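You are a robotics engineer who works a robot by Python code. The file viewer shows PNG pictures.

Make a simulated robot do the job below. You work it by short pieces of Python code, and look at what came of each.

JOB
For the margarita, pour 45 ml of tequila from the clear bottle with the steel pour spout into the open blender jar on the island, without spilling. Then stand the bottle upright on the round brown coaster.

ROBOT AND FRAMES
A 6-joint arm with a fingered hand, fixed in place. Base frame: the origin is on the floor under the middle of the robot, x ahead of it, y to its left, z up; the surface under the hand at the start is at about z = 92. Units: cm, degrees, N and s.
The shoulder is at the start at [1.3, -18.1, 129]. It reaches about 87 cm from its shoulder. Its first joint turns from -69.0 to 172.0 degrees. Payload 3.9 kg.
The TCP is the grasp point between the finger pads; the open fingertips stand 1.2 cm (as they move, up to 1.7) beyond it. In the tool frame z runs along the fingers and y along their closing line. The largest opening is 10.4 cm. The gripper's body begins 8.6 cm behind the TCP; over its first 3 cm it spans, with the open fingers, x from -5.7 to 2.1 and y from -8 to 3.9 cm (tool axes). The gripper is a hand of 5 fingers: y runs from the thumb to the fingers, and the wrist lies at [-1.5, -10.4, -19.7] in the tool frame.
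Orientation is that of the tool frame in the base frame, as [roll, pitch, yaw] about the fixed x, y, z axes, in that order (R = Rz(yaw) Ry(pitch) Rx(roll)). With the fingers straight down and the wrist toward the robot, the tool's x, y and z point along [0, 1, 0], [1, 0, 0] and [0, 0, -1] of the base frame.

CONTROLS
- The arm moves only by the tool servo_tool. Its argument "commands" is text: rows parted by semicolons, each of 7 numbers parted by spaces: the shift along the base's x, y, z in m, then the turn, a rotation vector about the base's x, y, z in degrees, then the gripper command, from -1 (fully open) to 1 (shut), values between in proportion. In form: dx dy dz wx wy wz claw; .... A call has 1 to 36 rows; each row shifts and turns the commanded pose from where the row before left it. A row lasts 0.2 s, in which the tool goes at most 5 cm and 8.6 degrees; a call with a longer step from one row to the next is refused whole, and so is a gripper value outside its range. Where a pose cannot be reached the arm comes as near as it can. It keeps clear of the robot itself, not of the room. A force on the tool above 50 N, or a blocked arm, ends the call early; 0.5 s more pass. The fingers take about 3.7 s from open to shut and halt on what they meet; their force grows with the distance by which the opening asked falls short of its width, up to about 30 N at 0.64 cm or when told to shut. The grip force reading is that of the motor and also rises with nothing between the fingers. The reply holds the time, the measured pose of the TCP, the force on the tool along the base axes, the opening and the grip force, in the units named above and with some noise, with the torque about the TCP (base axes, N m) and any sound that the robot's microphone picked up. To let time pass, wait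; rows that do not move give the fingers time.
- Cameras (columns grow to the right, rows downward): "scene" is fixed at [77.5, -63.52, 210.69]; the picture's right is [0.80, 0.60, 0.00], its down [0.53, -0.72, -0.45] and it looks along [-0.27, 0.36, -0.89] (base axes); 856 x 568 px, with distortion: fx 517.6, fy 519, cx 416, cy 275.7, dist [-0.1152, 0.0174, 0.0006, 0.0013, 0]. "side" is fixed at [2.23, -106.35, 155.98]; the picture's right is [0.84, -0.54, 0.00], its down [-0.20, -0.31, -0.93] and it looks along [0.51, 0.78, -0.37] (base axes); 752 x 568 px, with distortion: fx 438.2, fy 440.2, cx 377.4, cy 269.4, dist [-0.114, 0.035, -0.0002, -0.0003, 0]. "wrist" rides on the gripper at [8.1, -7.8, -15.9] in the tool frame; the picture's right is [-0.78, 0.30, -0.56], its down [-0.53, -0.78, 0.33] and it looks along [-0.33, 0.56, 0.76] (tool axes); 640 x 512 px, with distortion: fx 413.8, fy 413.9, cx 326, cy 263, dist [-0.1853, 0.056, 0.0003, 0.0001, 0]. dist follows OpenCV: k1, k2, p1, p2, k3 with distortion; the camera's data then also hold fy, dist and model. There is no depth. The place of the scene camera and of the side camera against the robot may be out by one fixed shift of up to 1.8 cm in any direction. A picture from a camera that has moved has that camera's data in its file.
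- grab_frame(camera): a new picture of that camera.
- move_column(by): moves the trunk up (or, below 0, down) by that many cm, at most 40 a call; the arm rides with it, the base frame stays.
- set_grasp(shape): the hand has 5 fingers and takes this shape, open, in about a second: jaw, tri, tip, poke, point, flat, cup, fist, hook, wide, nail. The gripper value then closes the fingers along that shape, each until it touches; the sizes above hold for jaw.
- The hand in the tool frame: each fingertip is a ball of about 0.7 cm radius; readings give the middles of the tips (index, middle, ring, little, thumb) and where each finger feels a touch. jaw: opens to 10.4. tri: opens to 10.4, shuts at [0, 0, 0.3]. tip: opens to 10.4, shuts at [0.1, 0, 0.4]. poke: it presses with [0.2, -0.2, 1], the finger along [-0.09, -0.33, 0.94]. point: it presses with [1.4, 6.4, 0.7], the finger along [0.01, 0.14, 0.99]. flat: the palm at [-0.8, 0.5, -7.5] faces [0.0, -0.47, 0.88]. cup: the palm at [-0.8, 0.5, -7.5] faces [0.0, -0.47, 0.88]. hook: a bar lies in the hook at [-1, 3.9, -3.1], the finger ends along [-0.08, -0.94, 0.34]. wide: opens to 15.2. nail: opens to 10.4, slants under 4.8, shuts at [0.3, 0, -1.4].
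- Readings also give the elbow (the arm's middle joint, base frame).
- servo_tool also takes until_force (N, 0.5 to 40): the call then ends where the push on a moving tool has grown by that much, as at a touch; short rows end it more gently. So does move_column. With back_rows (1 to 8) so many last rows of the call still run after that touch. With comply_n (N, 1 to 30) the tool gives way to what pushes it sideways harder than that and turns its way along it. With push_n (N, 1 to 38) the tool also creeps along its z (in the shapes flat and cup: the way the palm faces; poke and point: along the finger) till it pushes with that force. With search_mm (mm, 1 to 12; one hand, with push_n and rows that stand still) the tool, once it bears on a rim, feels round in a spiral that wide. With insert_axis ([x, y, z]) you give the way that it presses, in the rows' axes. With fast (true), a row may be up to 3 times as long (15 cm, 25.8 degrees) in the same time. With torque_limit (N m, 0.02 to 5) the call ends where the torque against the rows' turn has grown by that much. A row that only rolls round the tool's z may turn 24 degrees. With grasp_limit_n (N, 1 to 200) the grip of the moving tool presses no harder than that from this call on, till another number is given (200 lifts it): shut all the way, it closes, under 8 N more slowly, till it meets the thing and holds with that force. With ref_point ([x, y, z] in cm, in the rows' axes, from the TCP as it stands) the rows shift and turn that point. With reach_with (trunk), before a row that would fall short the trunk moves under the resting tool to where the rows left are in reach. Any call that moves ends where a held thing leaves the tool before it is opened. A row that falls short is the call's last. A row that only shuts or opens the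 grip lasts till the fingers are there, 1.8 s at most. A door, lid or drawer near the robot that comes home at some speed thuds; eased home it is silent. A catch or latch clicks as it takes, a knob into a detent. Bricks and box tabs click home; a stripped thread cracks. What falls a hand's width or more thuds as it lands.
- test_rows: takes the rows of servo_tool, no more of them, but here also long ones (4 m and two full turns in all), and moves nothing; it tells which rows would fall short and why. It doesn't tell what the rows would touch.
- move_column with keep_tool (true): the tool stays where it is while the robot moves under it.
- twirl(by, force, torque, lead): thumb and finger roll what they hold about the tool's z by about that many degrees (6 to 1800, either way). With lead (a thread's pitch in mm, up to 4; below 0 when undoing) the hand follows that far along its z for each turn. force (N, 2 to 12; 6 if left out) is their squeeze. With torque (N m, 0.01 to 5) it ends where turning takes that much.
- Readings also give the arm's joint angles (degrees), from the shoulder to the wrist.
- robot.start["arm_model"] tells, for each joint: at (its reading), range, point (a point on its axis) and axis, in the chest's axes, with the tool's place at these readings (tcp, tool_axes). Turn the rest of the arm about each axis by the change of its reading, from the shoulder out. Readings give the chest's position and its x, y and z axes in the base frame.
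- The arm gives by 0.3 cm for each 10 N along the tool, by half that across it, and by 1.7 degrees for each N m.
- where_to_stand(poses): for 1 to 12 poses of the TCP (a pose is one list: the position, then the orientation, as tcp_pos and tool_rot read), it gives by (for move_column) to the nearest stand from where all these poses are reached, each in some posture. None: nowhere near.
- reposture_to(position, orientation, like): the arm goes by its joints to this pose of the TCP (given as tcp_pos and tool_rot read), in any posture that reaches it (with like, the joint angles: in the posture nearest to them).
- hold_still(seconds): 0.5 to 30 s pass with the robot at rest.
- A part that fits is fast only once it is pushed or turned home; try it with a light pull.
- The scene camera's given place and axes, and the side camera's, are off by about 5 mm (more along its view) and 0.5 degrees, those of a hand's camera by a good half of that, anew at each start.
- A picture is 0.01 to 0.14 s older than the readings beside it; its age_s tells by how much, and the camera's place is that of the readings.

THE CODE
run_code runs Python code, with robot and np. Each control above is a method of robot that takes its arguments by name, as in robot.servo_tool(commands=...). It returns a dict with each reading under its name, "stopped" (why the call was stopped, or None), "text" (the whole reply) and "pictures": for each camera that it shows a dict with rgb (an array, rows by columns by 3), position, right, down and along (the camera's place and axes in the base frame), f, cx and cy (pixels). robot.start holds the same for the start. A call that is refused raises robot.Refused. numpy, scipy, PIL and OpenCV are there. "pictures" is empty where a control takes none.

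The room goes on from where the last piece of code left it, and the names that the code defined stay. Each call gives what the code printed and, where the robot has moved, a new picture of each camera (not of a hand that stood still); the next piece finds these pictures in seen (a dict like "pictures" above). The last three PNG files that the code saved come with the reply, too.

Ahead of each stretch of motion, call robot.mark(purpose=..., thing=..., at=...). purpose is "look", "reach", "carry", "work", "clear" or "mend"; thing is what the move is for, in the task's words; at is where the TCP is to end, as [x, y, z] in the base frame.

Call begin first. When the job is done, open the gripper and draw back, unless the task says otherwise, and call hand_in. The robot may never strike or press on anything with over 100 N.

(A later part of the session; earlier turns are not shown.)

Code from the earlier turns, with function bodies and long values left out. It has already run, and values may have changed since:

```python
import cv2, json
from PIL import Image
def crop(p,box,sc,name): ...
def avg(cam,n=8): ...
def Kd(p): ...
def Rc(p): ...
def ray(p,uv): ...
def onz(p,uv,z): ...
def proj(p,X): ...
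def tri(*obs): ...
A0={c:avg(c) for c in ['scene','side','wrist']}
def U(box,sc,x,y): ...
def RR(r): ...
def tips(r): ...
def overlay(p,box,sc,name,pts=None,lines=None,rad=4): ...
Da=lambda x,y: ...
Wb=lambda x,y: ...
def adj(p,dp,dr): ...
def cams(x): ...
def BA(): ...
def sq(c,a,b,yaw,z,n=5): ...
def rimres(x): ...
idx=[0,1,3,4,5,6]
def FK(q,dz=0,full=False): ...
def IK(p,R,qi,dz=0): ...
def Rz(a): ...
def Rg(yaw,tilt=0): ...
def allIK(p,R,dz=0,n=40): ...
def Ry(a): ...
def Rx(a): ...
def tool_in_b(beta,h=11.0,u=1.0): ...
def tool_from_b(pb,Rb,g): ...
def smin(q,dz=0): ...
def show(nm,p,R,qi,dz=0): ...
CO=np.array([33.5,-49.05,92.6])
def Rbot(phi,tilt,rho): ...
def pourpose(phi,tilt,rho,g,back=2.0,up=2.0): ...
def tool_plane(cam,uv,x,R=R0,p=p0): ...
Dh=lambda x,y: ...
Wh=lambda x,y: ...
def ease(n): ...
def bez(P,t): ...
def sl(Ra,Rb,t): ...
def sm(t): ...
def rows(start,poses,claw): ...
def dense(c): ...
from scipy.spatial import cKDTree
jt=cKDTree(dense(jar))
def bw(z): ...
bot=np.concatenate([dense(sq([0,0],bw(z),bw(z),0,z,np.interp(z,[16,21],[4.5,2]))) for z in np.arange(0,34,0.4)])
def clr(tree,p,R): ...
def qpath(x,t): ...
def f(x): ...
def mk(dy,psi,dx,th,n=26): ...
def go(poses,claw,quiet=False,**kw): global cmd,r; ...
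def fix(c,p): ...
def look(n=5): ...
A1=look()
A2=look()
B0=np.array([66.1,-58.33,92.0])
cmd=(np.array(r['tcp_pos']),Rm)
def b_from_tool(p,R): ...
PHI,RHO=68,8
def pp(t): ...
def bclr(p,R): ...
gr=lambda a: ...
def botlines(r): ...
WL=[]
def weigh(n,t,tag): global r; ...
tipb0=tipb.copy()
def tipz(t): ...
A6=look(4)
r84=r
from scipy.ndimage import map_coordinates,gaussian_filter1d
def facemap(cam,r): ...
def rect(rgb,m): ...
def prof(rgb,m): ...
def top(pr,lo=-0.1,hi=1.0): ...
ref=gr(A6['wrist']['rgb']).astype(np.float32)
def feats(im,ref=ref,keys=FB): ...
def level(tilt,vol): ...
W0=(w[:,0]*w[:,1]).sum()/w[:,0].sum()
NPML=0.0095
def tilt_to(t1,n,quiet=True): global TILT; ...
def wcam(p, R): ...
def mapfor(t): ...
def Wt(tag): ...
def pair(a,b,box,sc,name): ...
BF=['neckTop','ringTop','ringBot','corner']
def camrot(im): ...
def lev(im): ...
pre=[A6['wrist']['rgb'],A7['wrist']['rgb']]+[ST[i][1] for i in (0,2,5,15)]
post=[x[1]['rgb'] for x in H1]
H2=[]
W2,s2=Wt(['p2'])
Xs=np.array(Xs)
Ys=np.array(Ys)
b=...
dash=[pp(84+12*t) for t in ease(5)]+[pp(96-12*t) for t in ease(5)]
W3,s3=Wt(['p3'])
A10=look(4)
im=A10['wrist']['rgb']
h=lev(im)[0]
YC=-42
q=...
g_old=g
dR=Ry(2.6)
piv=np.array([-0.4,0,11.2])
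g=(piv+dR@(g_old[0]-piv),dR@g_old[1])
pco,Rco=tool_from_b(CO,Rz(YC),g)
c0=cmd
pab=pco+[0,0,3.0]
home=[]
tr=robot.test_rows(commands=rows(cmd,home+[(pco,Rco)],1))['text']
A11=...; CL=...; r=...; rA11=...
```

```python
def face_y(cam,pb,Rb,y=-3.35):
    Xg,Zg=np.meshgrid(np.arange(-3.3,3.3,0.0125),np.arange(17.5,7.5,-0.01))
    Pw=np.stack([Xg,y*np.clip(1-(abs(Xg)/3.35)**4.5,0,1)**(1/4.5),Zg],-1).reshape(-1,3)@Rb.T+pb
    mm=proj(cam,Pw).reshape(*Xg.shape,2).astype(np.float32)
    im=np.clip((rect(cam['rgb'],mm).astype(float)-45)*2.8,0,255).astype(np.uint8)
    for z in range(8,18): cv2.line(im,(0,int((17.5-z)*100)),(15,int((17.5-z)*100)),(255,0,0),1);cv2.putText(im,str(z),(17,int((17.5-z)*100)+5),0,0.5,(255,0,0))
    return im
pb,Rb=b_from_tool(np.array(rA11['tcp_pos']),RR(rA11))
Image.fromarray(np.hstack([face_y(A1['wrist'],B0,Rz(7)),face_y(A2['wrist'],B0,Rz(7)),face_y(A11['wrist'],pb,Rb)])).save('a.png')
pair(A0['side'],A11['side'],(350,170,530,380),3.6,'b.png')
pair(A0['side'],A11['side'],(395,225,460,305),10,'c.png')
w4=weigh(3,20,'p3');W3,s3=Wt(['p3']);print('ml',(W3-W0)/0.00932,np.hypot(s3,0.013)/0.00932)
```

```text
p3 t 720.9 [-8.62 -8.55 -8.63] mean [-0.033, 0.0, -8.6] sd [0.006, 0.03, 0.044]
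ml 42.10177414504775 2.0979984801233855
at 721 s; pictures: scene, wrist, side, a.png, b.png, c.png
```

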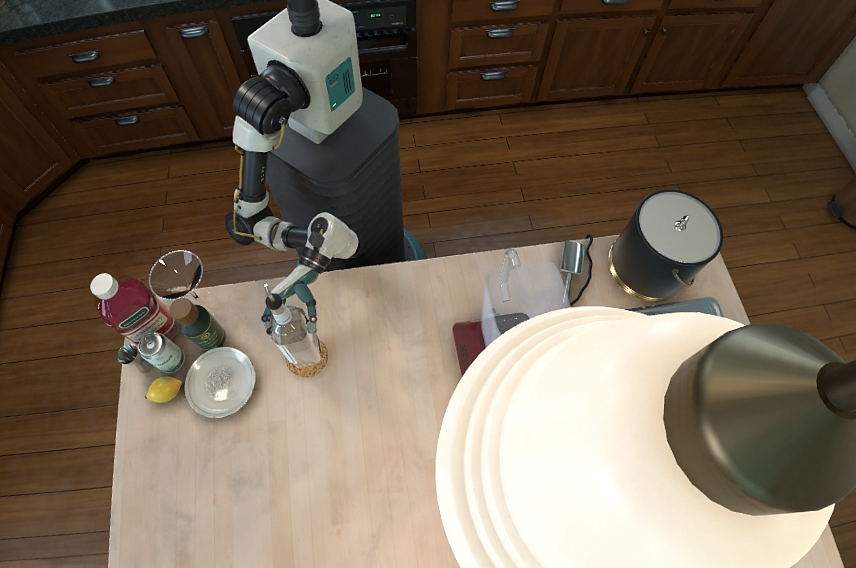

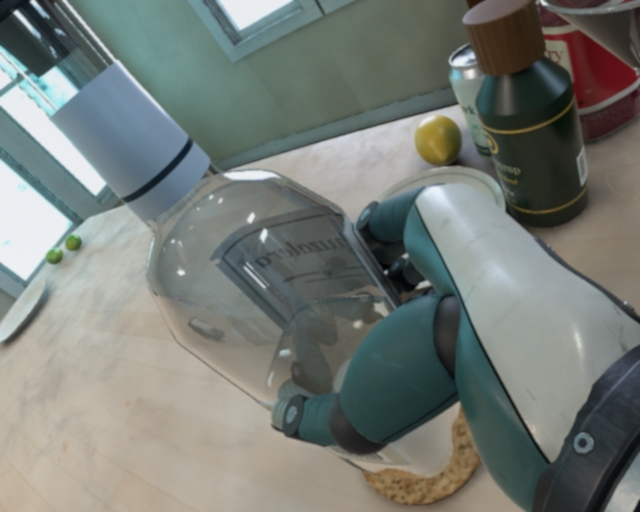

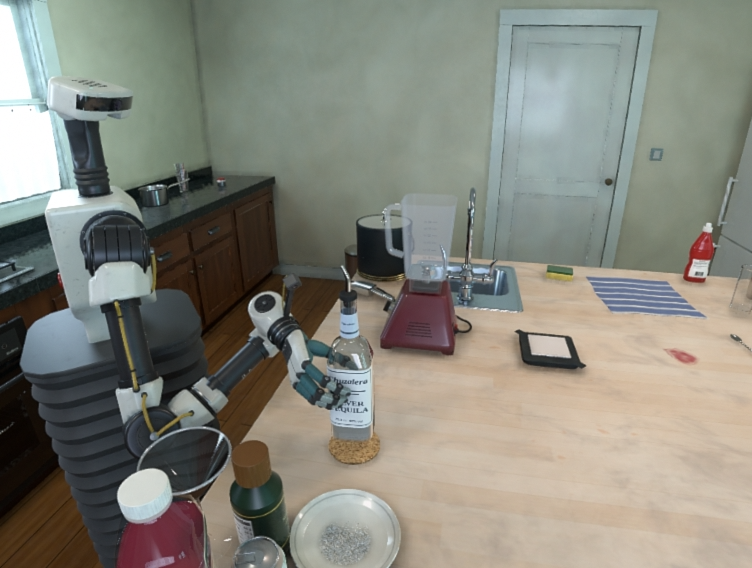

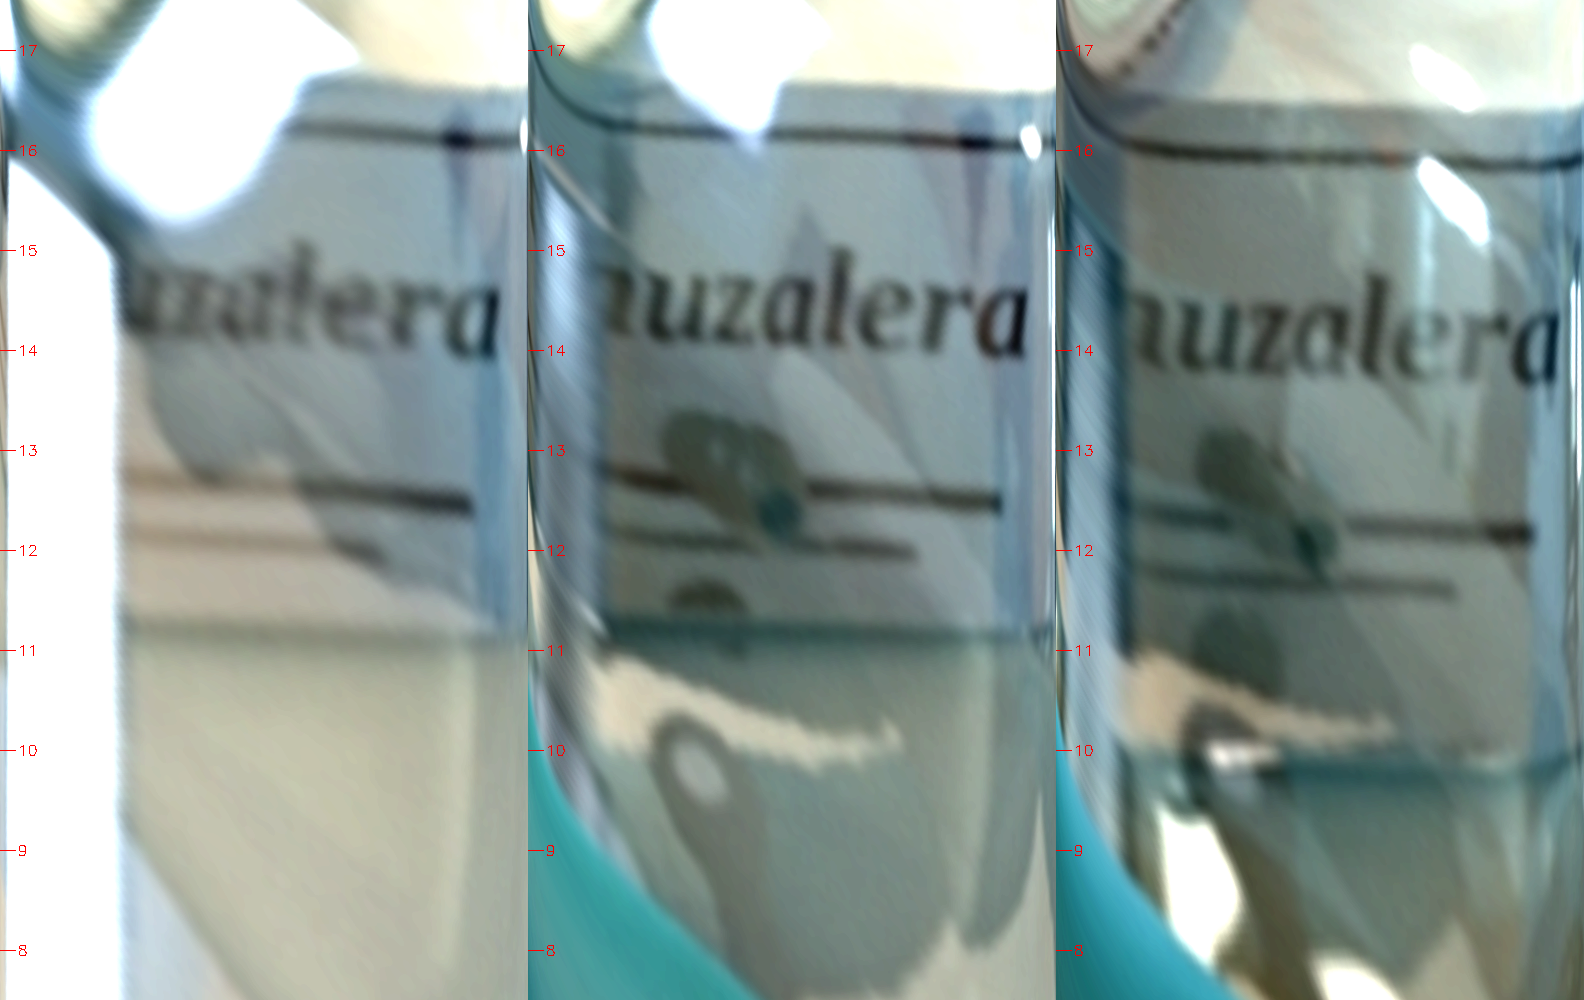

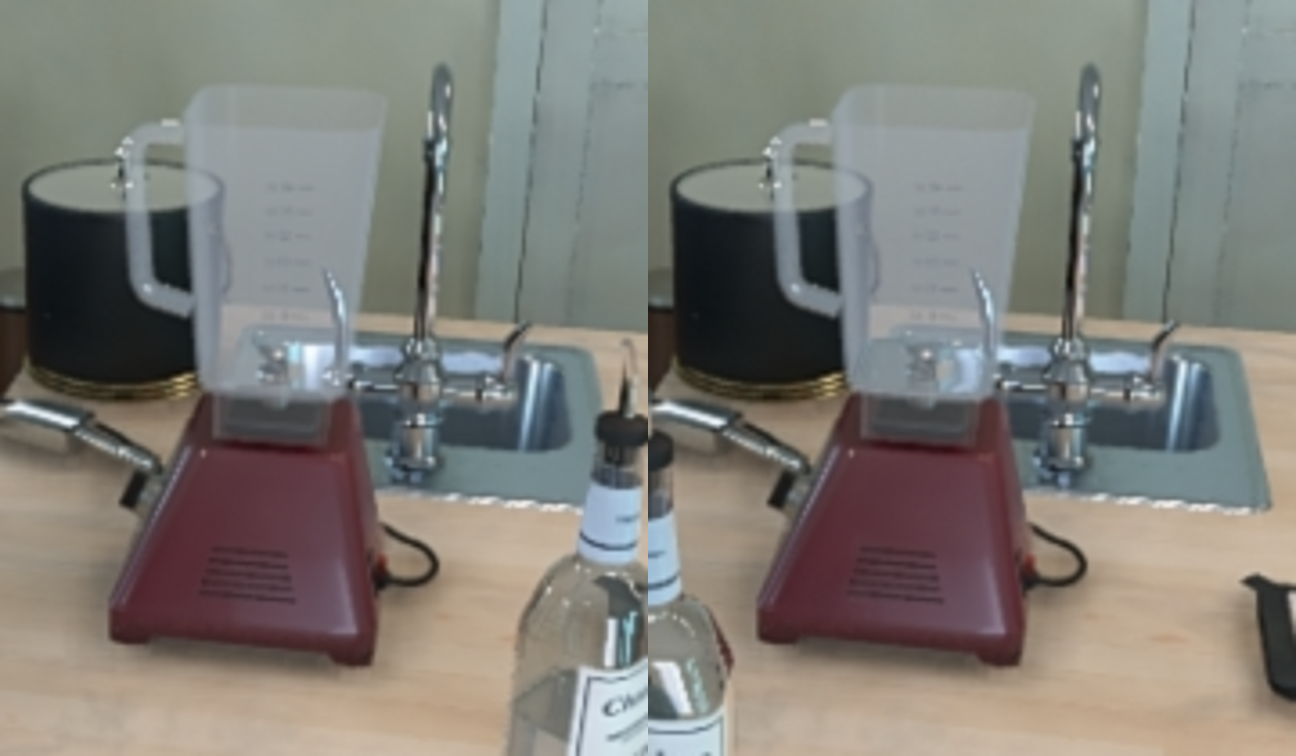

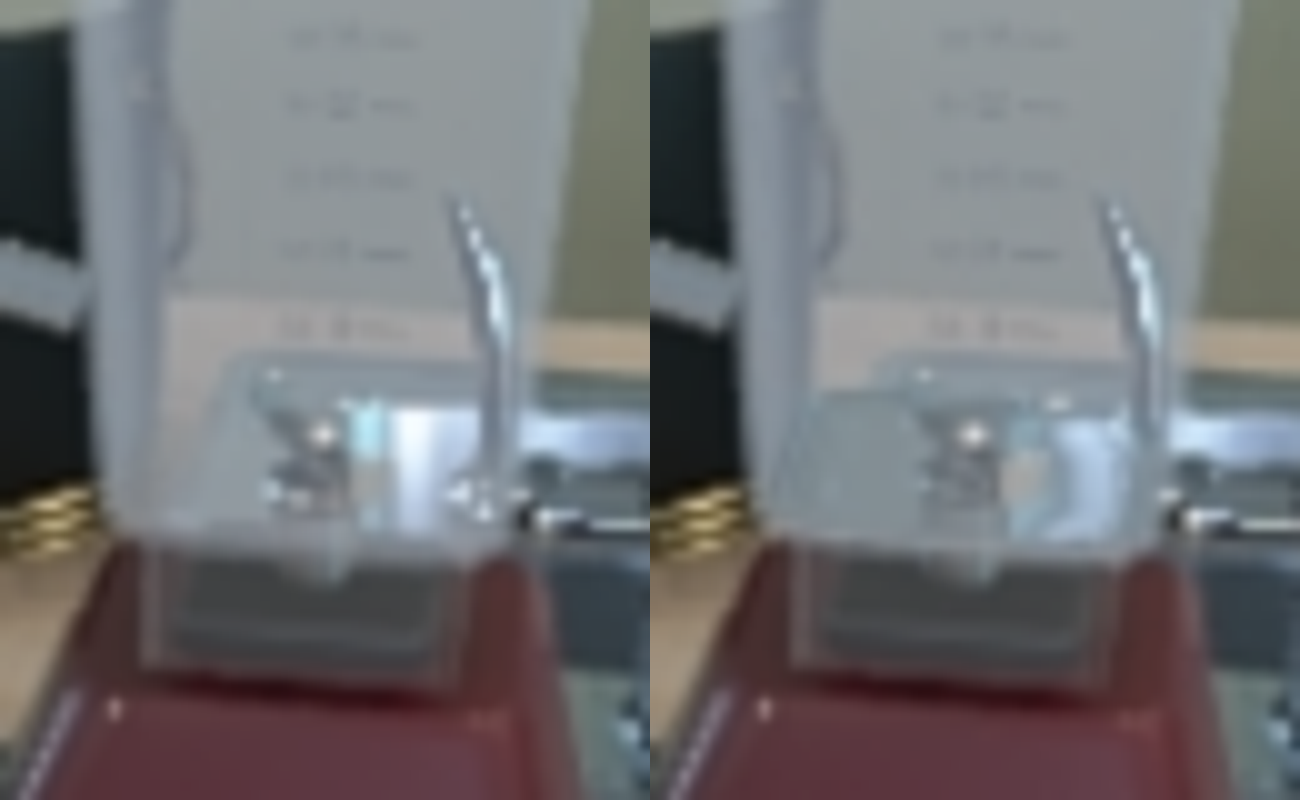

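```python
c0=cmd;sh=np.array([0.4,-0.25,0])
dn=[(c0[0]+sh*t+[0,0,-2.3*t],c0[1]) for t in (0.1,0.3,0.52,0.72,0.88,1.0)]
dn+=[(dn[-1][0]+[0,0,-0.1*k],c0[1]) for k in range(1,13)]
go(dn,1,until_force=4.5)
r=robot.hold_still(seconds=1.5);print(r['text'])
A12=look(8);rA12=r
overlay(A12['side'],(290,260,440,480),4.5,'b.png',lines=CL)
overlay(A12['scene'],(225,260,365,400),7,'c.png',lines=CL)
pb,Rb=b_from_tool(np.array(r['tcp_pos']),RR(r))
Image.fromarray(np.hstack([face_y(A2['wrist'],B0,Rz(7)),face_y(A12['wrist'],pb,Rb)])).save('a.png')
```

```text
time: 724.8
tcp_pos: [33.38, -48.88, 104.53]
tool_rot: [179.5, -67.3, -41.5]
ft_force: [-0.3, 0.9, -5.0]
moment: [-0.07, 0.11, -0.01]
opening: 5.69
grip_force: 30.5
shape: jaw
fingertips: [[0.52, 4.12, 0.38], [-1.16, 4.13, 0.4], [-2.78, 3.98, -0.01], [-4.32, 3.88, -1.25], [-0.01, -3.85, 0.25]]
touch: [[0.52, 3.72, 0.41], [-1.18, 3.64, 0.34], [-2.74, 3.57, 0.23], -, [0.1, -3.42, 0.26]]
joint angles: [-9.9, 23.2, 0.0, 120.8, -50.1, -98.6, 149.6]
elbow: [-1.14, -31.42, 98.62]
joints allow a turn about the tool's z of: [30.0, -100.0]
trunk travel left (down, up): [-39.2, 6.5]
chest position: [-2.72, -0.38, 128.75]
chest axes: [[0.9999, 0.0, -0.0125], [0.0, 1.0, 0.0035], [0.0125, -0.0035, 0.9999]]
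stopped in row 17: the force on the tool changed by as much as was asked; the commanded pose now lies on the row's line, as far along as the tool got
stopped stopped in row 17: the force on the tool changed by as much as was asked; the commanded pose now lies on the row's line, as far along as the tool got pos err [-0.17 -0.12  0.81] rot err [-0.22  0.01  0.03]
time: 726.3
tcp_pos: [33.39, -48.84, 104.53]
tool_rot: [179.9, -67.3, -41.8]
ft_force: [0.1, 0.5, -6.6]
mean force: [0.29, -0.33, -6.2]
moment: [0.01, 0.06, 0.0]
opening: 5.69
grip_force: 30.7
shape: jaw
fingertips: [[0.57, 4.1, 0.39], [-1.14, 4.18, 0.35], [-2.8, 4.12, -0.05], [-4.32, 3.88, -1.25], [-0.01, -3.85, 0.25]]
touch: [[0.62, 3.66, 0.33], [-1.13, 3.65, 0.35], [-2.68, 3.55, 0.24], -, [-0.08, -3.39, 0.33]]
joint angles: [-9.9, 23.1, 0.0, 120.9, -50.1, -98.6, 149.7]
elbow: [-1.56, -31.25, 98.74]
trunk travel left (down, up): [-39.2, 6.5]
chest position: [-2.7, -0.39, 128.75]
chest axes: [[0.9999, 0.0001, -0.0126], [0.0, 1.0, 0.0036], [0.0126, -0.0036, 0.9999]]
at 726 s; pictures: scene, wrist, side, b.png, c.png, a.png
```

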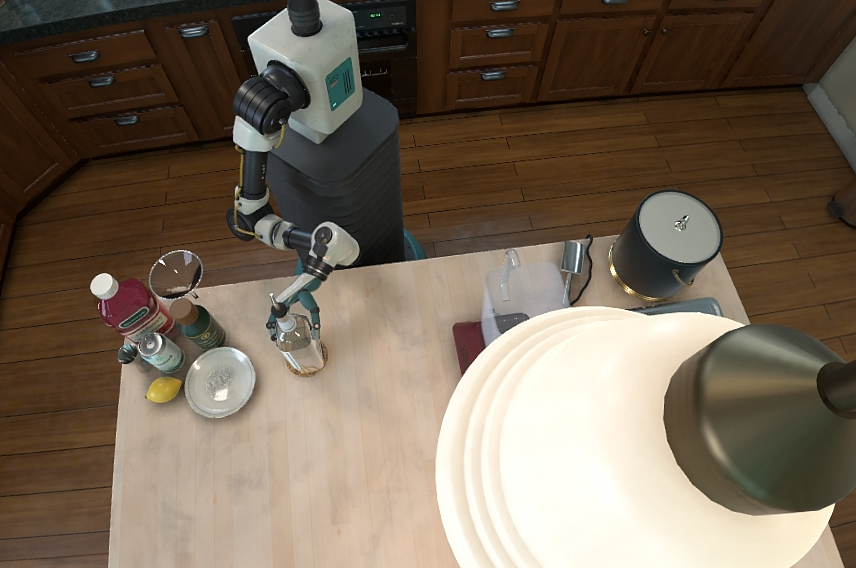

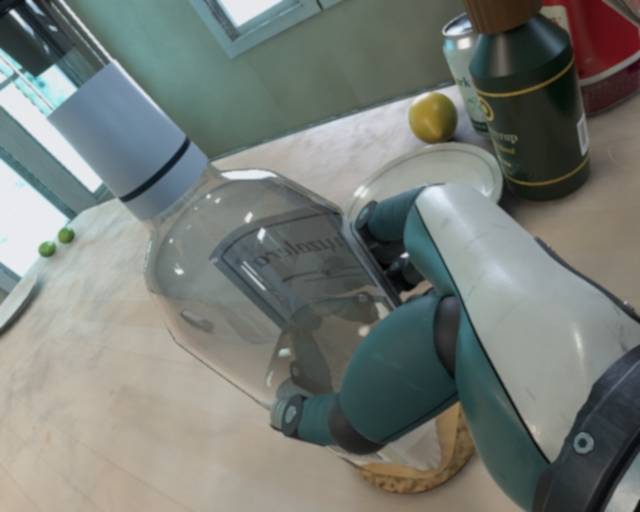

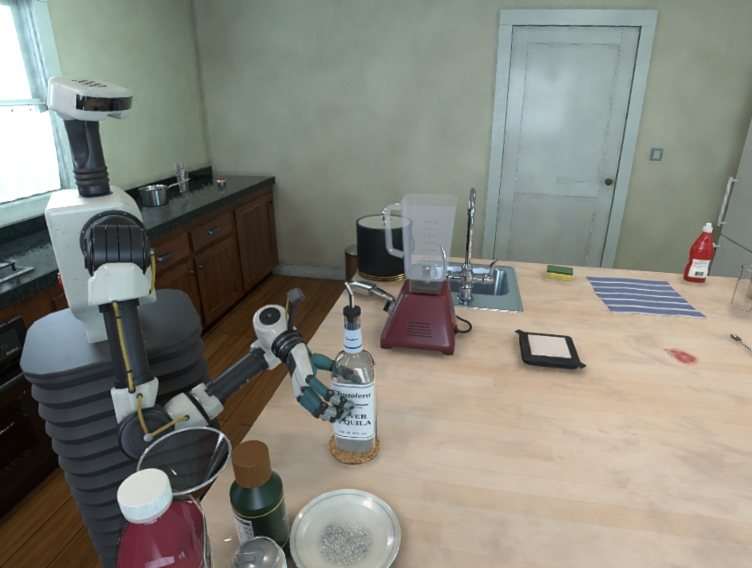

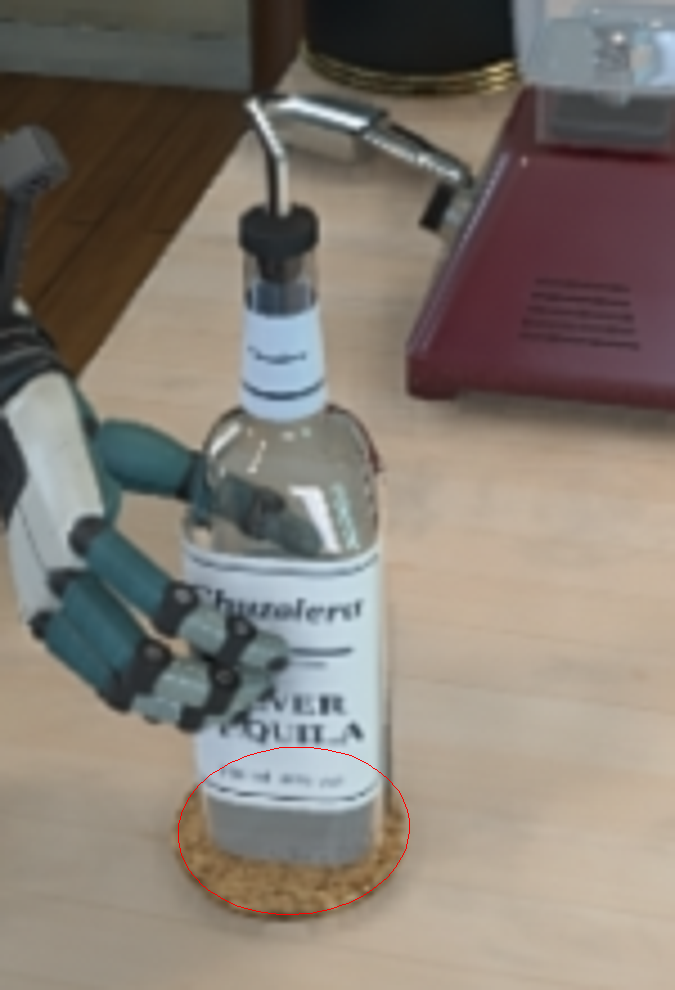

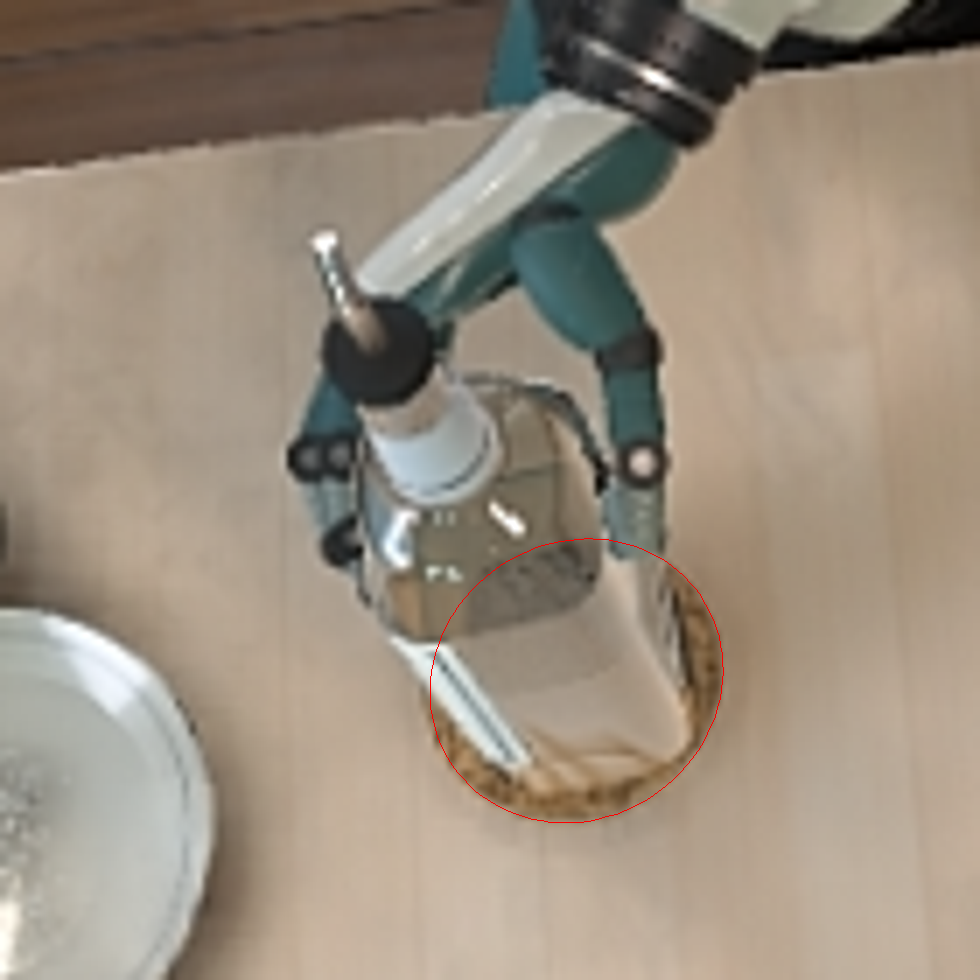

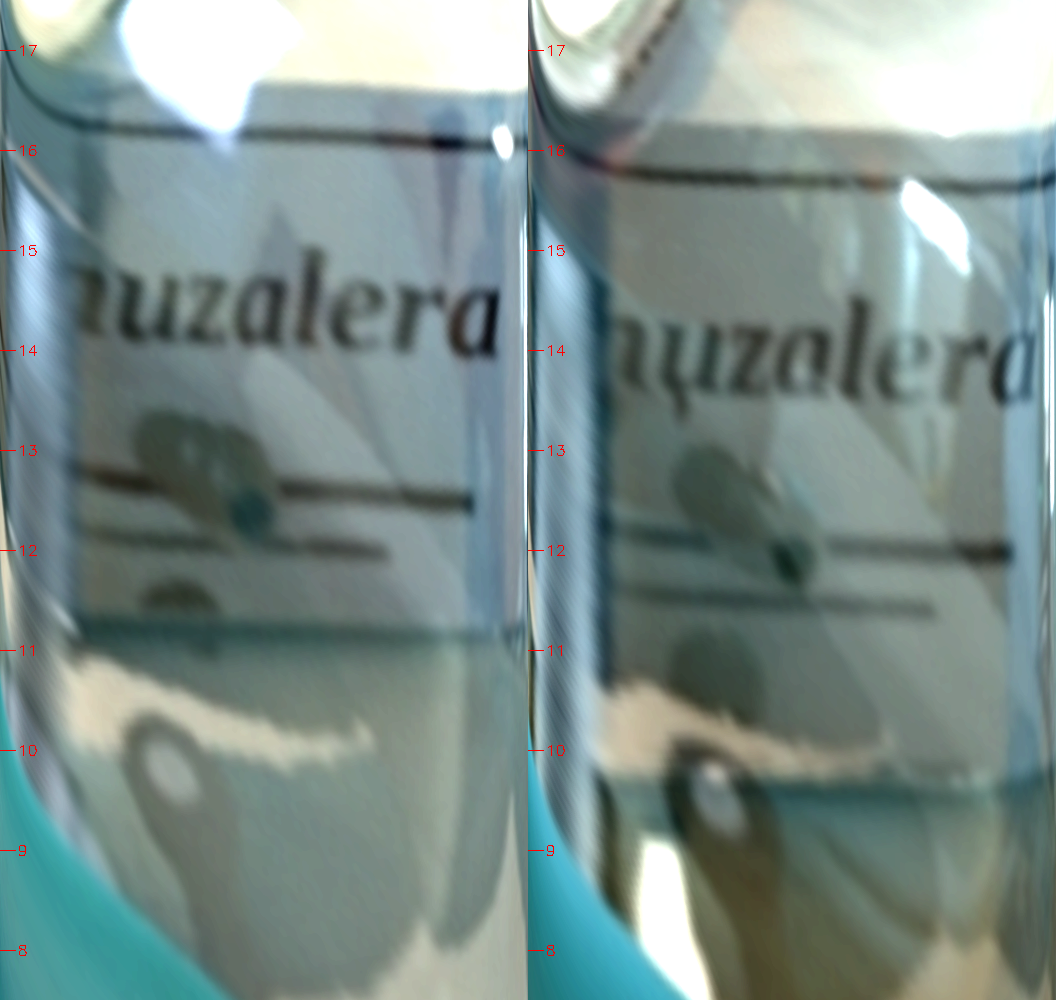

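```python
cmd=(np.array(r['tcp_pos']),cmd[1])
go([(cmd[0]+[0,0,-0.1],cmd[1]),(cmd[0]+[0,0,-0.2],cmd[1])],1,quiet=True);print(r['ft_force'],r['tcp_pos'])
BF1=np.array([33.6,-49.2,92.6]);bt2=cKDTree(bot@Rz(YC).T+BF1)
xbv=Rz(YC)[:,0];ybv=Rz(YC)[:,1]
def retreat(bk,sd,up,yaw,pit,n=16):
    c0=cmd;e=c0[0]-bk*xbv+sd*ybv+[0,0,up]
    return [(bez([c0[0],c0[0]-6*xbv+[0,0,1.5],c0[0]-(bk-0.5)*xbv+[0,0,up*0.5],e],t),Rz(YC+yaw*t**2)@Ry(-pit*t**2)@Rz(-YC)@c0[1]) for t in ease(n)]
for a in [(10,0,6,0,5),(10,6,8,5,10),(10,10,10,15,10),(9,10,12,20,15)]:
    rt=retreat(*a);q=np.array(r['joint angles']);E=[]
    for p,R in rt: q,e=IK(p,R,q);E.append(e)
    print(a,rt[-1][0],round(max(E),2),q[idx].round(),FK(q,full=True)[2][[3,5]].round().ravel(),np.round([clr(bt2,*x) for x in rt],1))
    print('   ',robot.test_rows(commands=rows(cmd,rt,-1))['text'].split('\n')[0][:220])
robot.mark(purpose='clear',thing='tequila bottle on the round brown coaster',at=[round(float(v),1) for v in retreat(10,6,8,5,10)[-1][0]])
go([cmd]*2,-1)
A13=look(8);rA13=r
pb,Rb=b_from_tool(np.array(r['tcp_pos']),RR(r))
Image.fromarray(np.hstack([face_y(A2['wrist'],B0,Rz(7)),face_y(A13['wrist'],pb,Rb)])).save('a.png')
overlay(A13['scene'],(225,260,365,400),7,'c.png',lines=CL)
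```

```text
[0.9, -0.3, -2.9] [33.53, -48.82, 104.36]
(10, 0, 6, 0, 5) [ 25.96 -42.15 110.33] 0.0 [-17.   8. 139. -68. -95. 138.] [ -6. -22.  97.  19. -22. 115.] [0.1 0.4 0.9 1.2 1.7 2.3 3.  3.8 4.6 5.2 5.7 6.1 6.4 6.6 6.7 6.7]
    every row is in reach
(10, 6, 8, 5, 10) [ 29.97 -37.69 112.33] 0.0 [-11. -10. 136. -80. -76. 134.] [ -3. -12.  96.  21. -18. 115.] [0.1 0.4 0.9 1.2 1.6 2.1 2.7 3.3 3.8 4.3 4.8 5.2 5.4 5.6 5.7 5.7]
    would fall short: row 11, 12, 13, 14, 15 (row 11: the arm would meet the robot's body; short by 0.3 cm and 0.0 degrees; the last pose is in reach with the trunk moved by -30.0 cm; with reach_with the robot looks for a pl
(10, 10, 10, 15, 10) [ 32.65 -34.72 114.33] 0.0 [ -9. -20. 139. -77. -63. 123.] [ -1.  -7.  98.  20. -17. 117.] [0.1 0.4 0.9 1.2 1.6 1.9 2.4 2.8 3.3 3.9 4.4 4.7 5.  5.4 5.8 5.9]
    would fall short: row 11, 12, 13, 14, 15, 16 (row 11: the arm would meet the robot's body; short by 1.6 cm and 2.0 degrees; the last pose is in reach with the trunk moved by -25.0 cm; with reach_with the robot looks for 
(9, 10, 12, 20, 15) [ 33.39 -35.39 116.33] 0.0 [-10. -14. 142. -71. -62. 124.] [ -2. -10.  97.  19. -18. 118.] [0.1 0.4 0.9 1.2 1.5 1.8 2.1 2.3 2.8 3.1 3.5 3.7 4.2 4.6 5.  5.1]
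    would fall short: row 12, 13, 14, 15, 16 (row 12: the arm would meet the robot's body; short by 1.7 cm and 3.0 degrees; the last pose is in reach with the trunk moved by -30.0 cm; with reach_with the robot looks for a pl
time: 729.6
tcp_pos: [33.64, -48.76, 104.25]
tool_rot: [179.8, -67.5, -41.9]
ft_force: [0.4, 0.8, -0.4]
mean force: [-0.02, 0.13, -0.67]
moment: [-0.01, 0.01, 0.06]
opening: 9.7
grip_force: 0.1
shape: jaw
fingertips: [[0.6, 5.92, 0.32], [-1.13, 5.97, 0.41], [-2.85, 6.02, 0.03], [-4.27, 5.71, -1.91], [0.05, -6.03, 0.13]]
joint angles: [-9.7, 23.1, 0.0, 120.2, -50.2, -98.2, 150.0]
elbow: [-1.46, -31.13, 98.36]
joints allow a turn about the tool's z of: [30.0, -100.0]
trunk travel left (down, up): [-39.2, 6.5]
chest position: [-2.65, -0.39, 128.88]
chest axes: [[0.9999, 0.0, -0.0121], [0.0, 1.0, 0.0029], [0.0121, -0.0029, 0.9999]]
stopped None pos err [ 0.25  0.08 -0.08] rot err [-0.27 -0.22 -0.09]
at 738 s; pictures: scene, wrist, side, a.png, c.png
```

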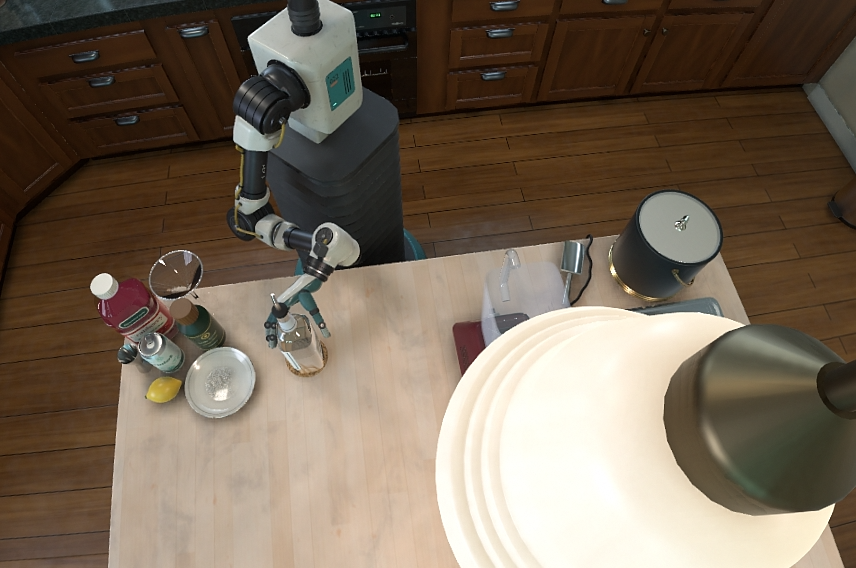

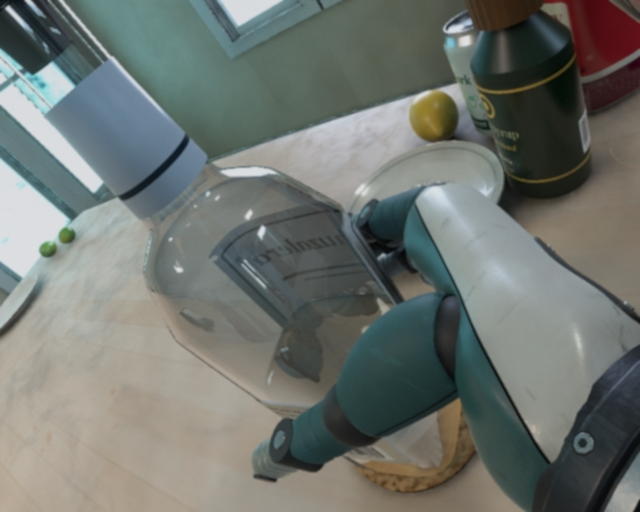

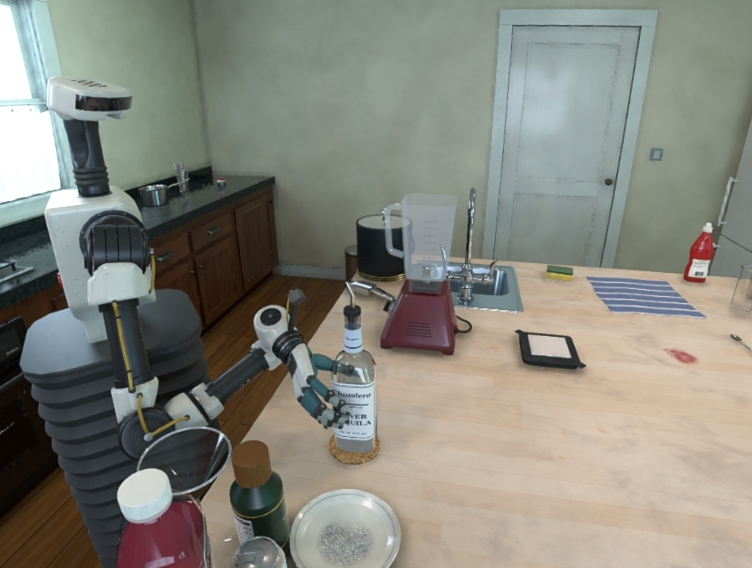

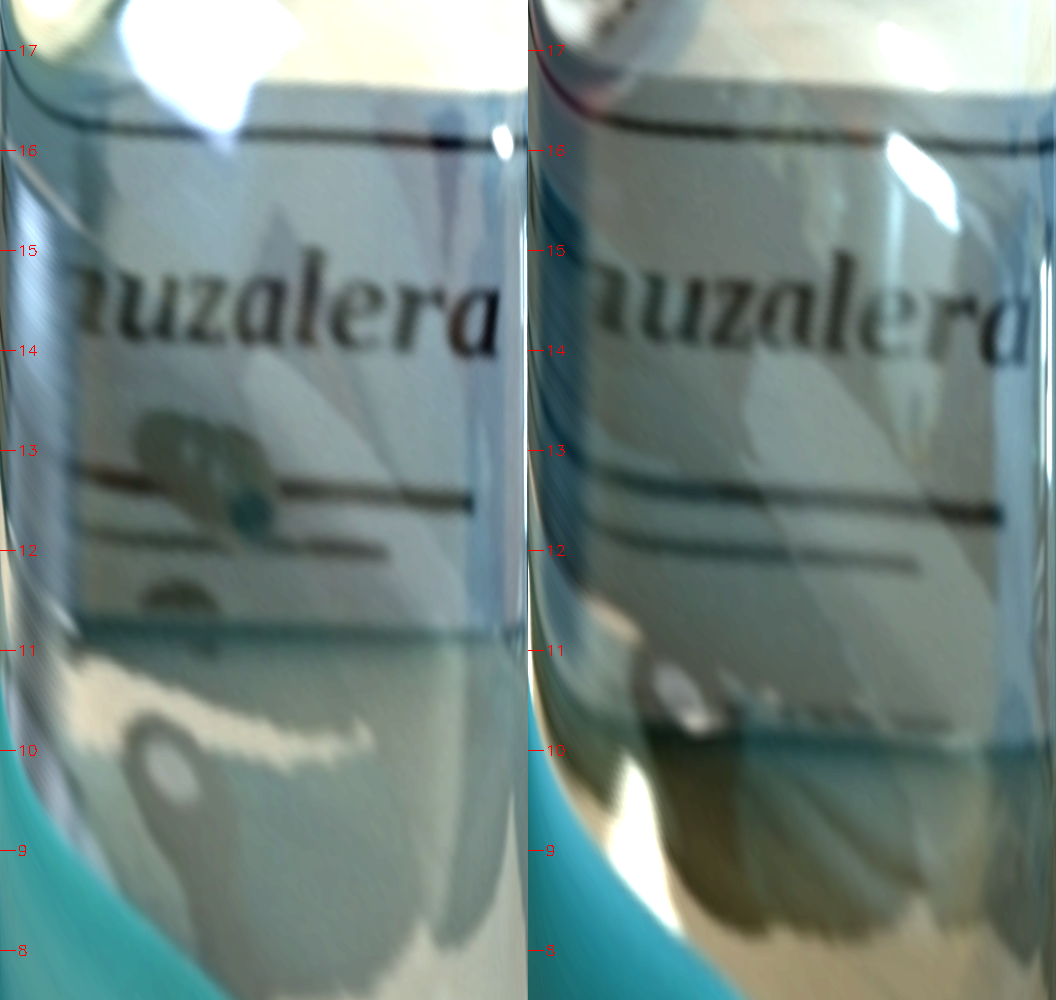

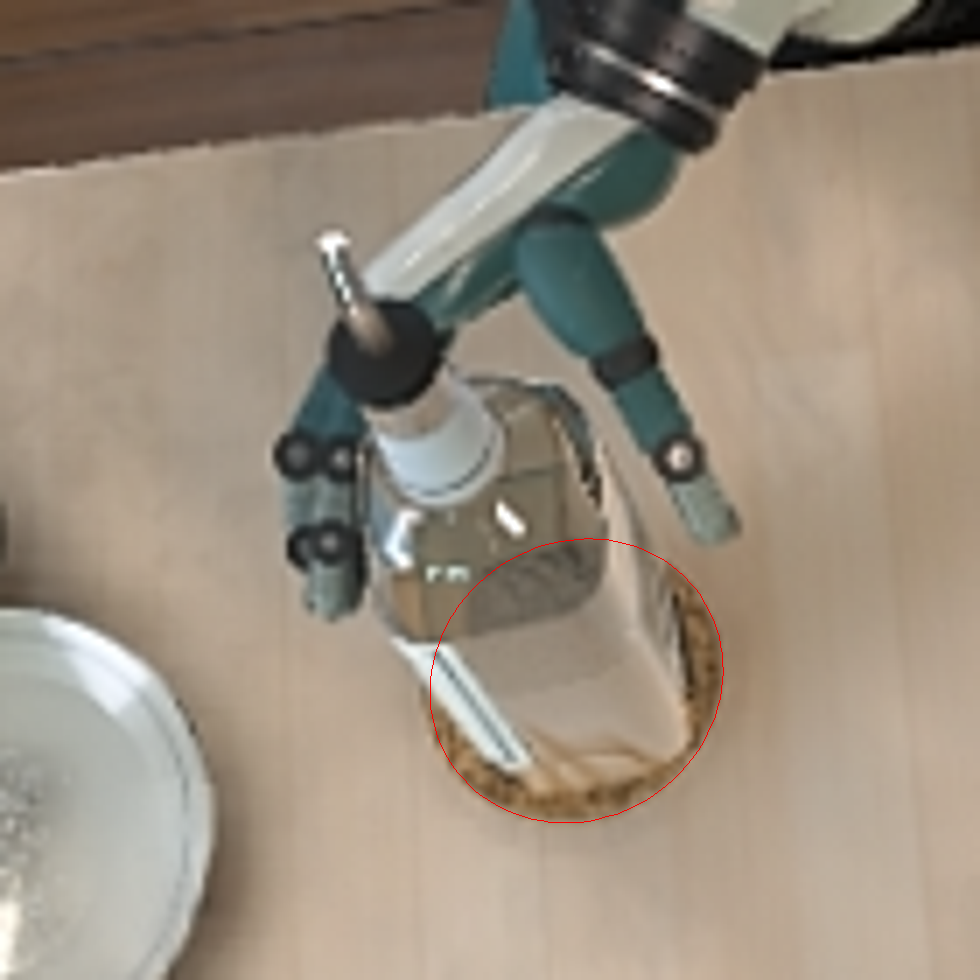

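```python
def face_raw(cam,pb,Rb,a=3.35,xs=np.arange(-3.0,3.0,0.02),zs=np.arange(17.5,1.5,-0.01)):
    Xg,Zg=np.meshgrid(xs,zs)
    Pw=np.stack([Xg,-a*np.clip(1-(abs(Xg)/a)**4.5,0,1)**(1/4.5),Zg],-1).reshape(-1,3)@Rb.T+pb
    return rect(cam['rgb'],proj(cam,Pw).reshape(*Xg.shape,2).astype(np.float32)).astype(float),zs
from scipy.signal import find_peaks
def dips(cam,pb,Rb,a,x0,x1,prom=1.5):
    im,zs=face_raw(cam,pb,Rb,a,np.arange(x0,x1,0.02));p=gaussian_filter1d(im[...,0].mean(1),3)
    k,pr=find_peaks(-p,prominence=prom);return [(round(float(zs[i]),2),round(float(q),1)) for i,q in zip(k,pr['prominences'])]
print('A1',dips(A1['wrist'],B0,Rz(7),3.35,0.6,1.4))
print('A2',dips(A2['wrist'],B0,Rz(7),3.35,0.6,1.4))
for nm,A,rr in (('A12',A12,rA12),('A13',A13,rA13)):
    pb,Rb=b_from_tool(np.array(rr['tcp_pos']),RR(rr));print(nm,dips(A['wrist'],pb,Rb,3.35,0.6,1.4))
print('side',dips(A13['side'],BF1,Rz(YC),3.62,0.6,1.6,6))
gn=g;g=g_old;pb,Rb=b_from_tool(np.array(r84['tcp_pos']),RR(r84));g=gn
print('scene',dips(A6['scene'],pb,Rb,3.62,0.6,1.4,6))
def enh(im,lo=70,k=2.2): return np.clip((im.astype(float)-lo)*k,0,255).astype(np.uint8)
pair(enh(A2['wrist']['rgb'],50,1.8),enh(A13['wrist']['rgb'],50,1.8),(130,150,420,440),2.8,'a.png')
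crop(enh(A1['wrist']['rgb'],50,1.7),(110,225,400,490),4,'b.png')
crop(A13['side'],(320,340,390,470),8,'c.png')
```

```text
A1 [(16.61, 4.1), (16.19, 17.3), (14.46, 18.3), (12.59, 62.4), (12.03, 8.1), (11.1, 14.5), (6.44, 7.7), (4.21, 2.1)]
A2 [(16.13, 22.4), (14.4, 17.2), (14.1, 2.7), (12.57, 17.1), (12.0, 12.9), (11.14, 47.4), (7.8, 19.0), (5.64, 3.1), (3.06, 2.6)]
A12 [(16.05, 2.2), (15.67, 17.1), (13.63, 20.7), (12.01, 16.2), (11.43, 10.3), (10.38, 6.4), (9.54, 76.9), (7.68, 2.3), (3.89, 2.8)]
A13 [(16.49, 3.0), (16.16, 25.7), (14.33, 14.4), (14.02, 2.3), (12.47, 16.8), (11.88, 10.4), (10.01, 51.3), (4.56, 2.9)]
side [(17.04, 28.8), (16.22, 65.2), (14.36, 73.1), (12.51, 98.3), (11.92, 12.5), (10.06, 56.1), (8.7, 57.4), (6.0, 34.9), (5.04, 44.7), (4.02, 14.8)]
scene [(16.85, 10.7), (16.09, 118.8), (14.17, 103.3), (12.35, 156.2), (11.77, 119.6), (10.08, 91.6), (9.74, 27.4), (9.36, 22.5), (8.57, 80.0), (7.93, 10.1), (5.81, 68.6), (4.82, 135.6), (4.09, 11.1)]
at 738 s; pictures: a.png, b.png, c.png
```

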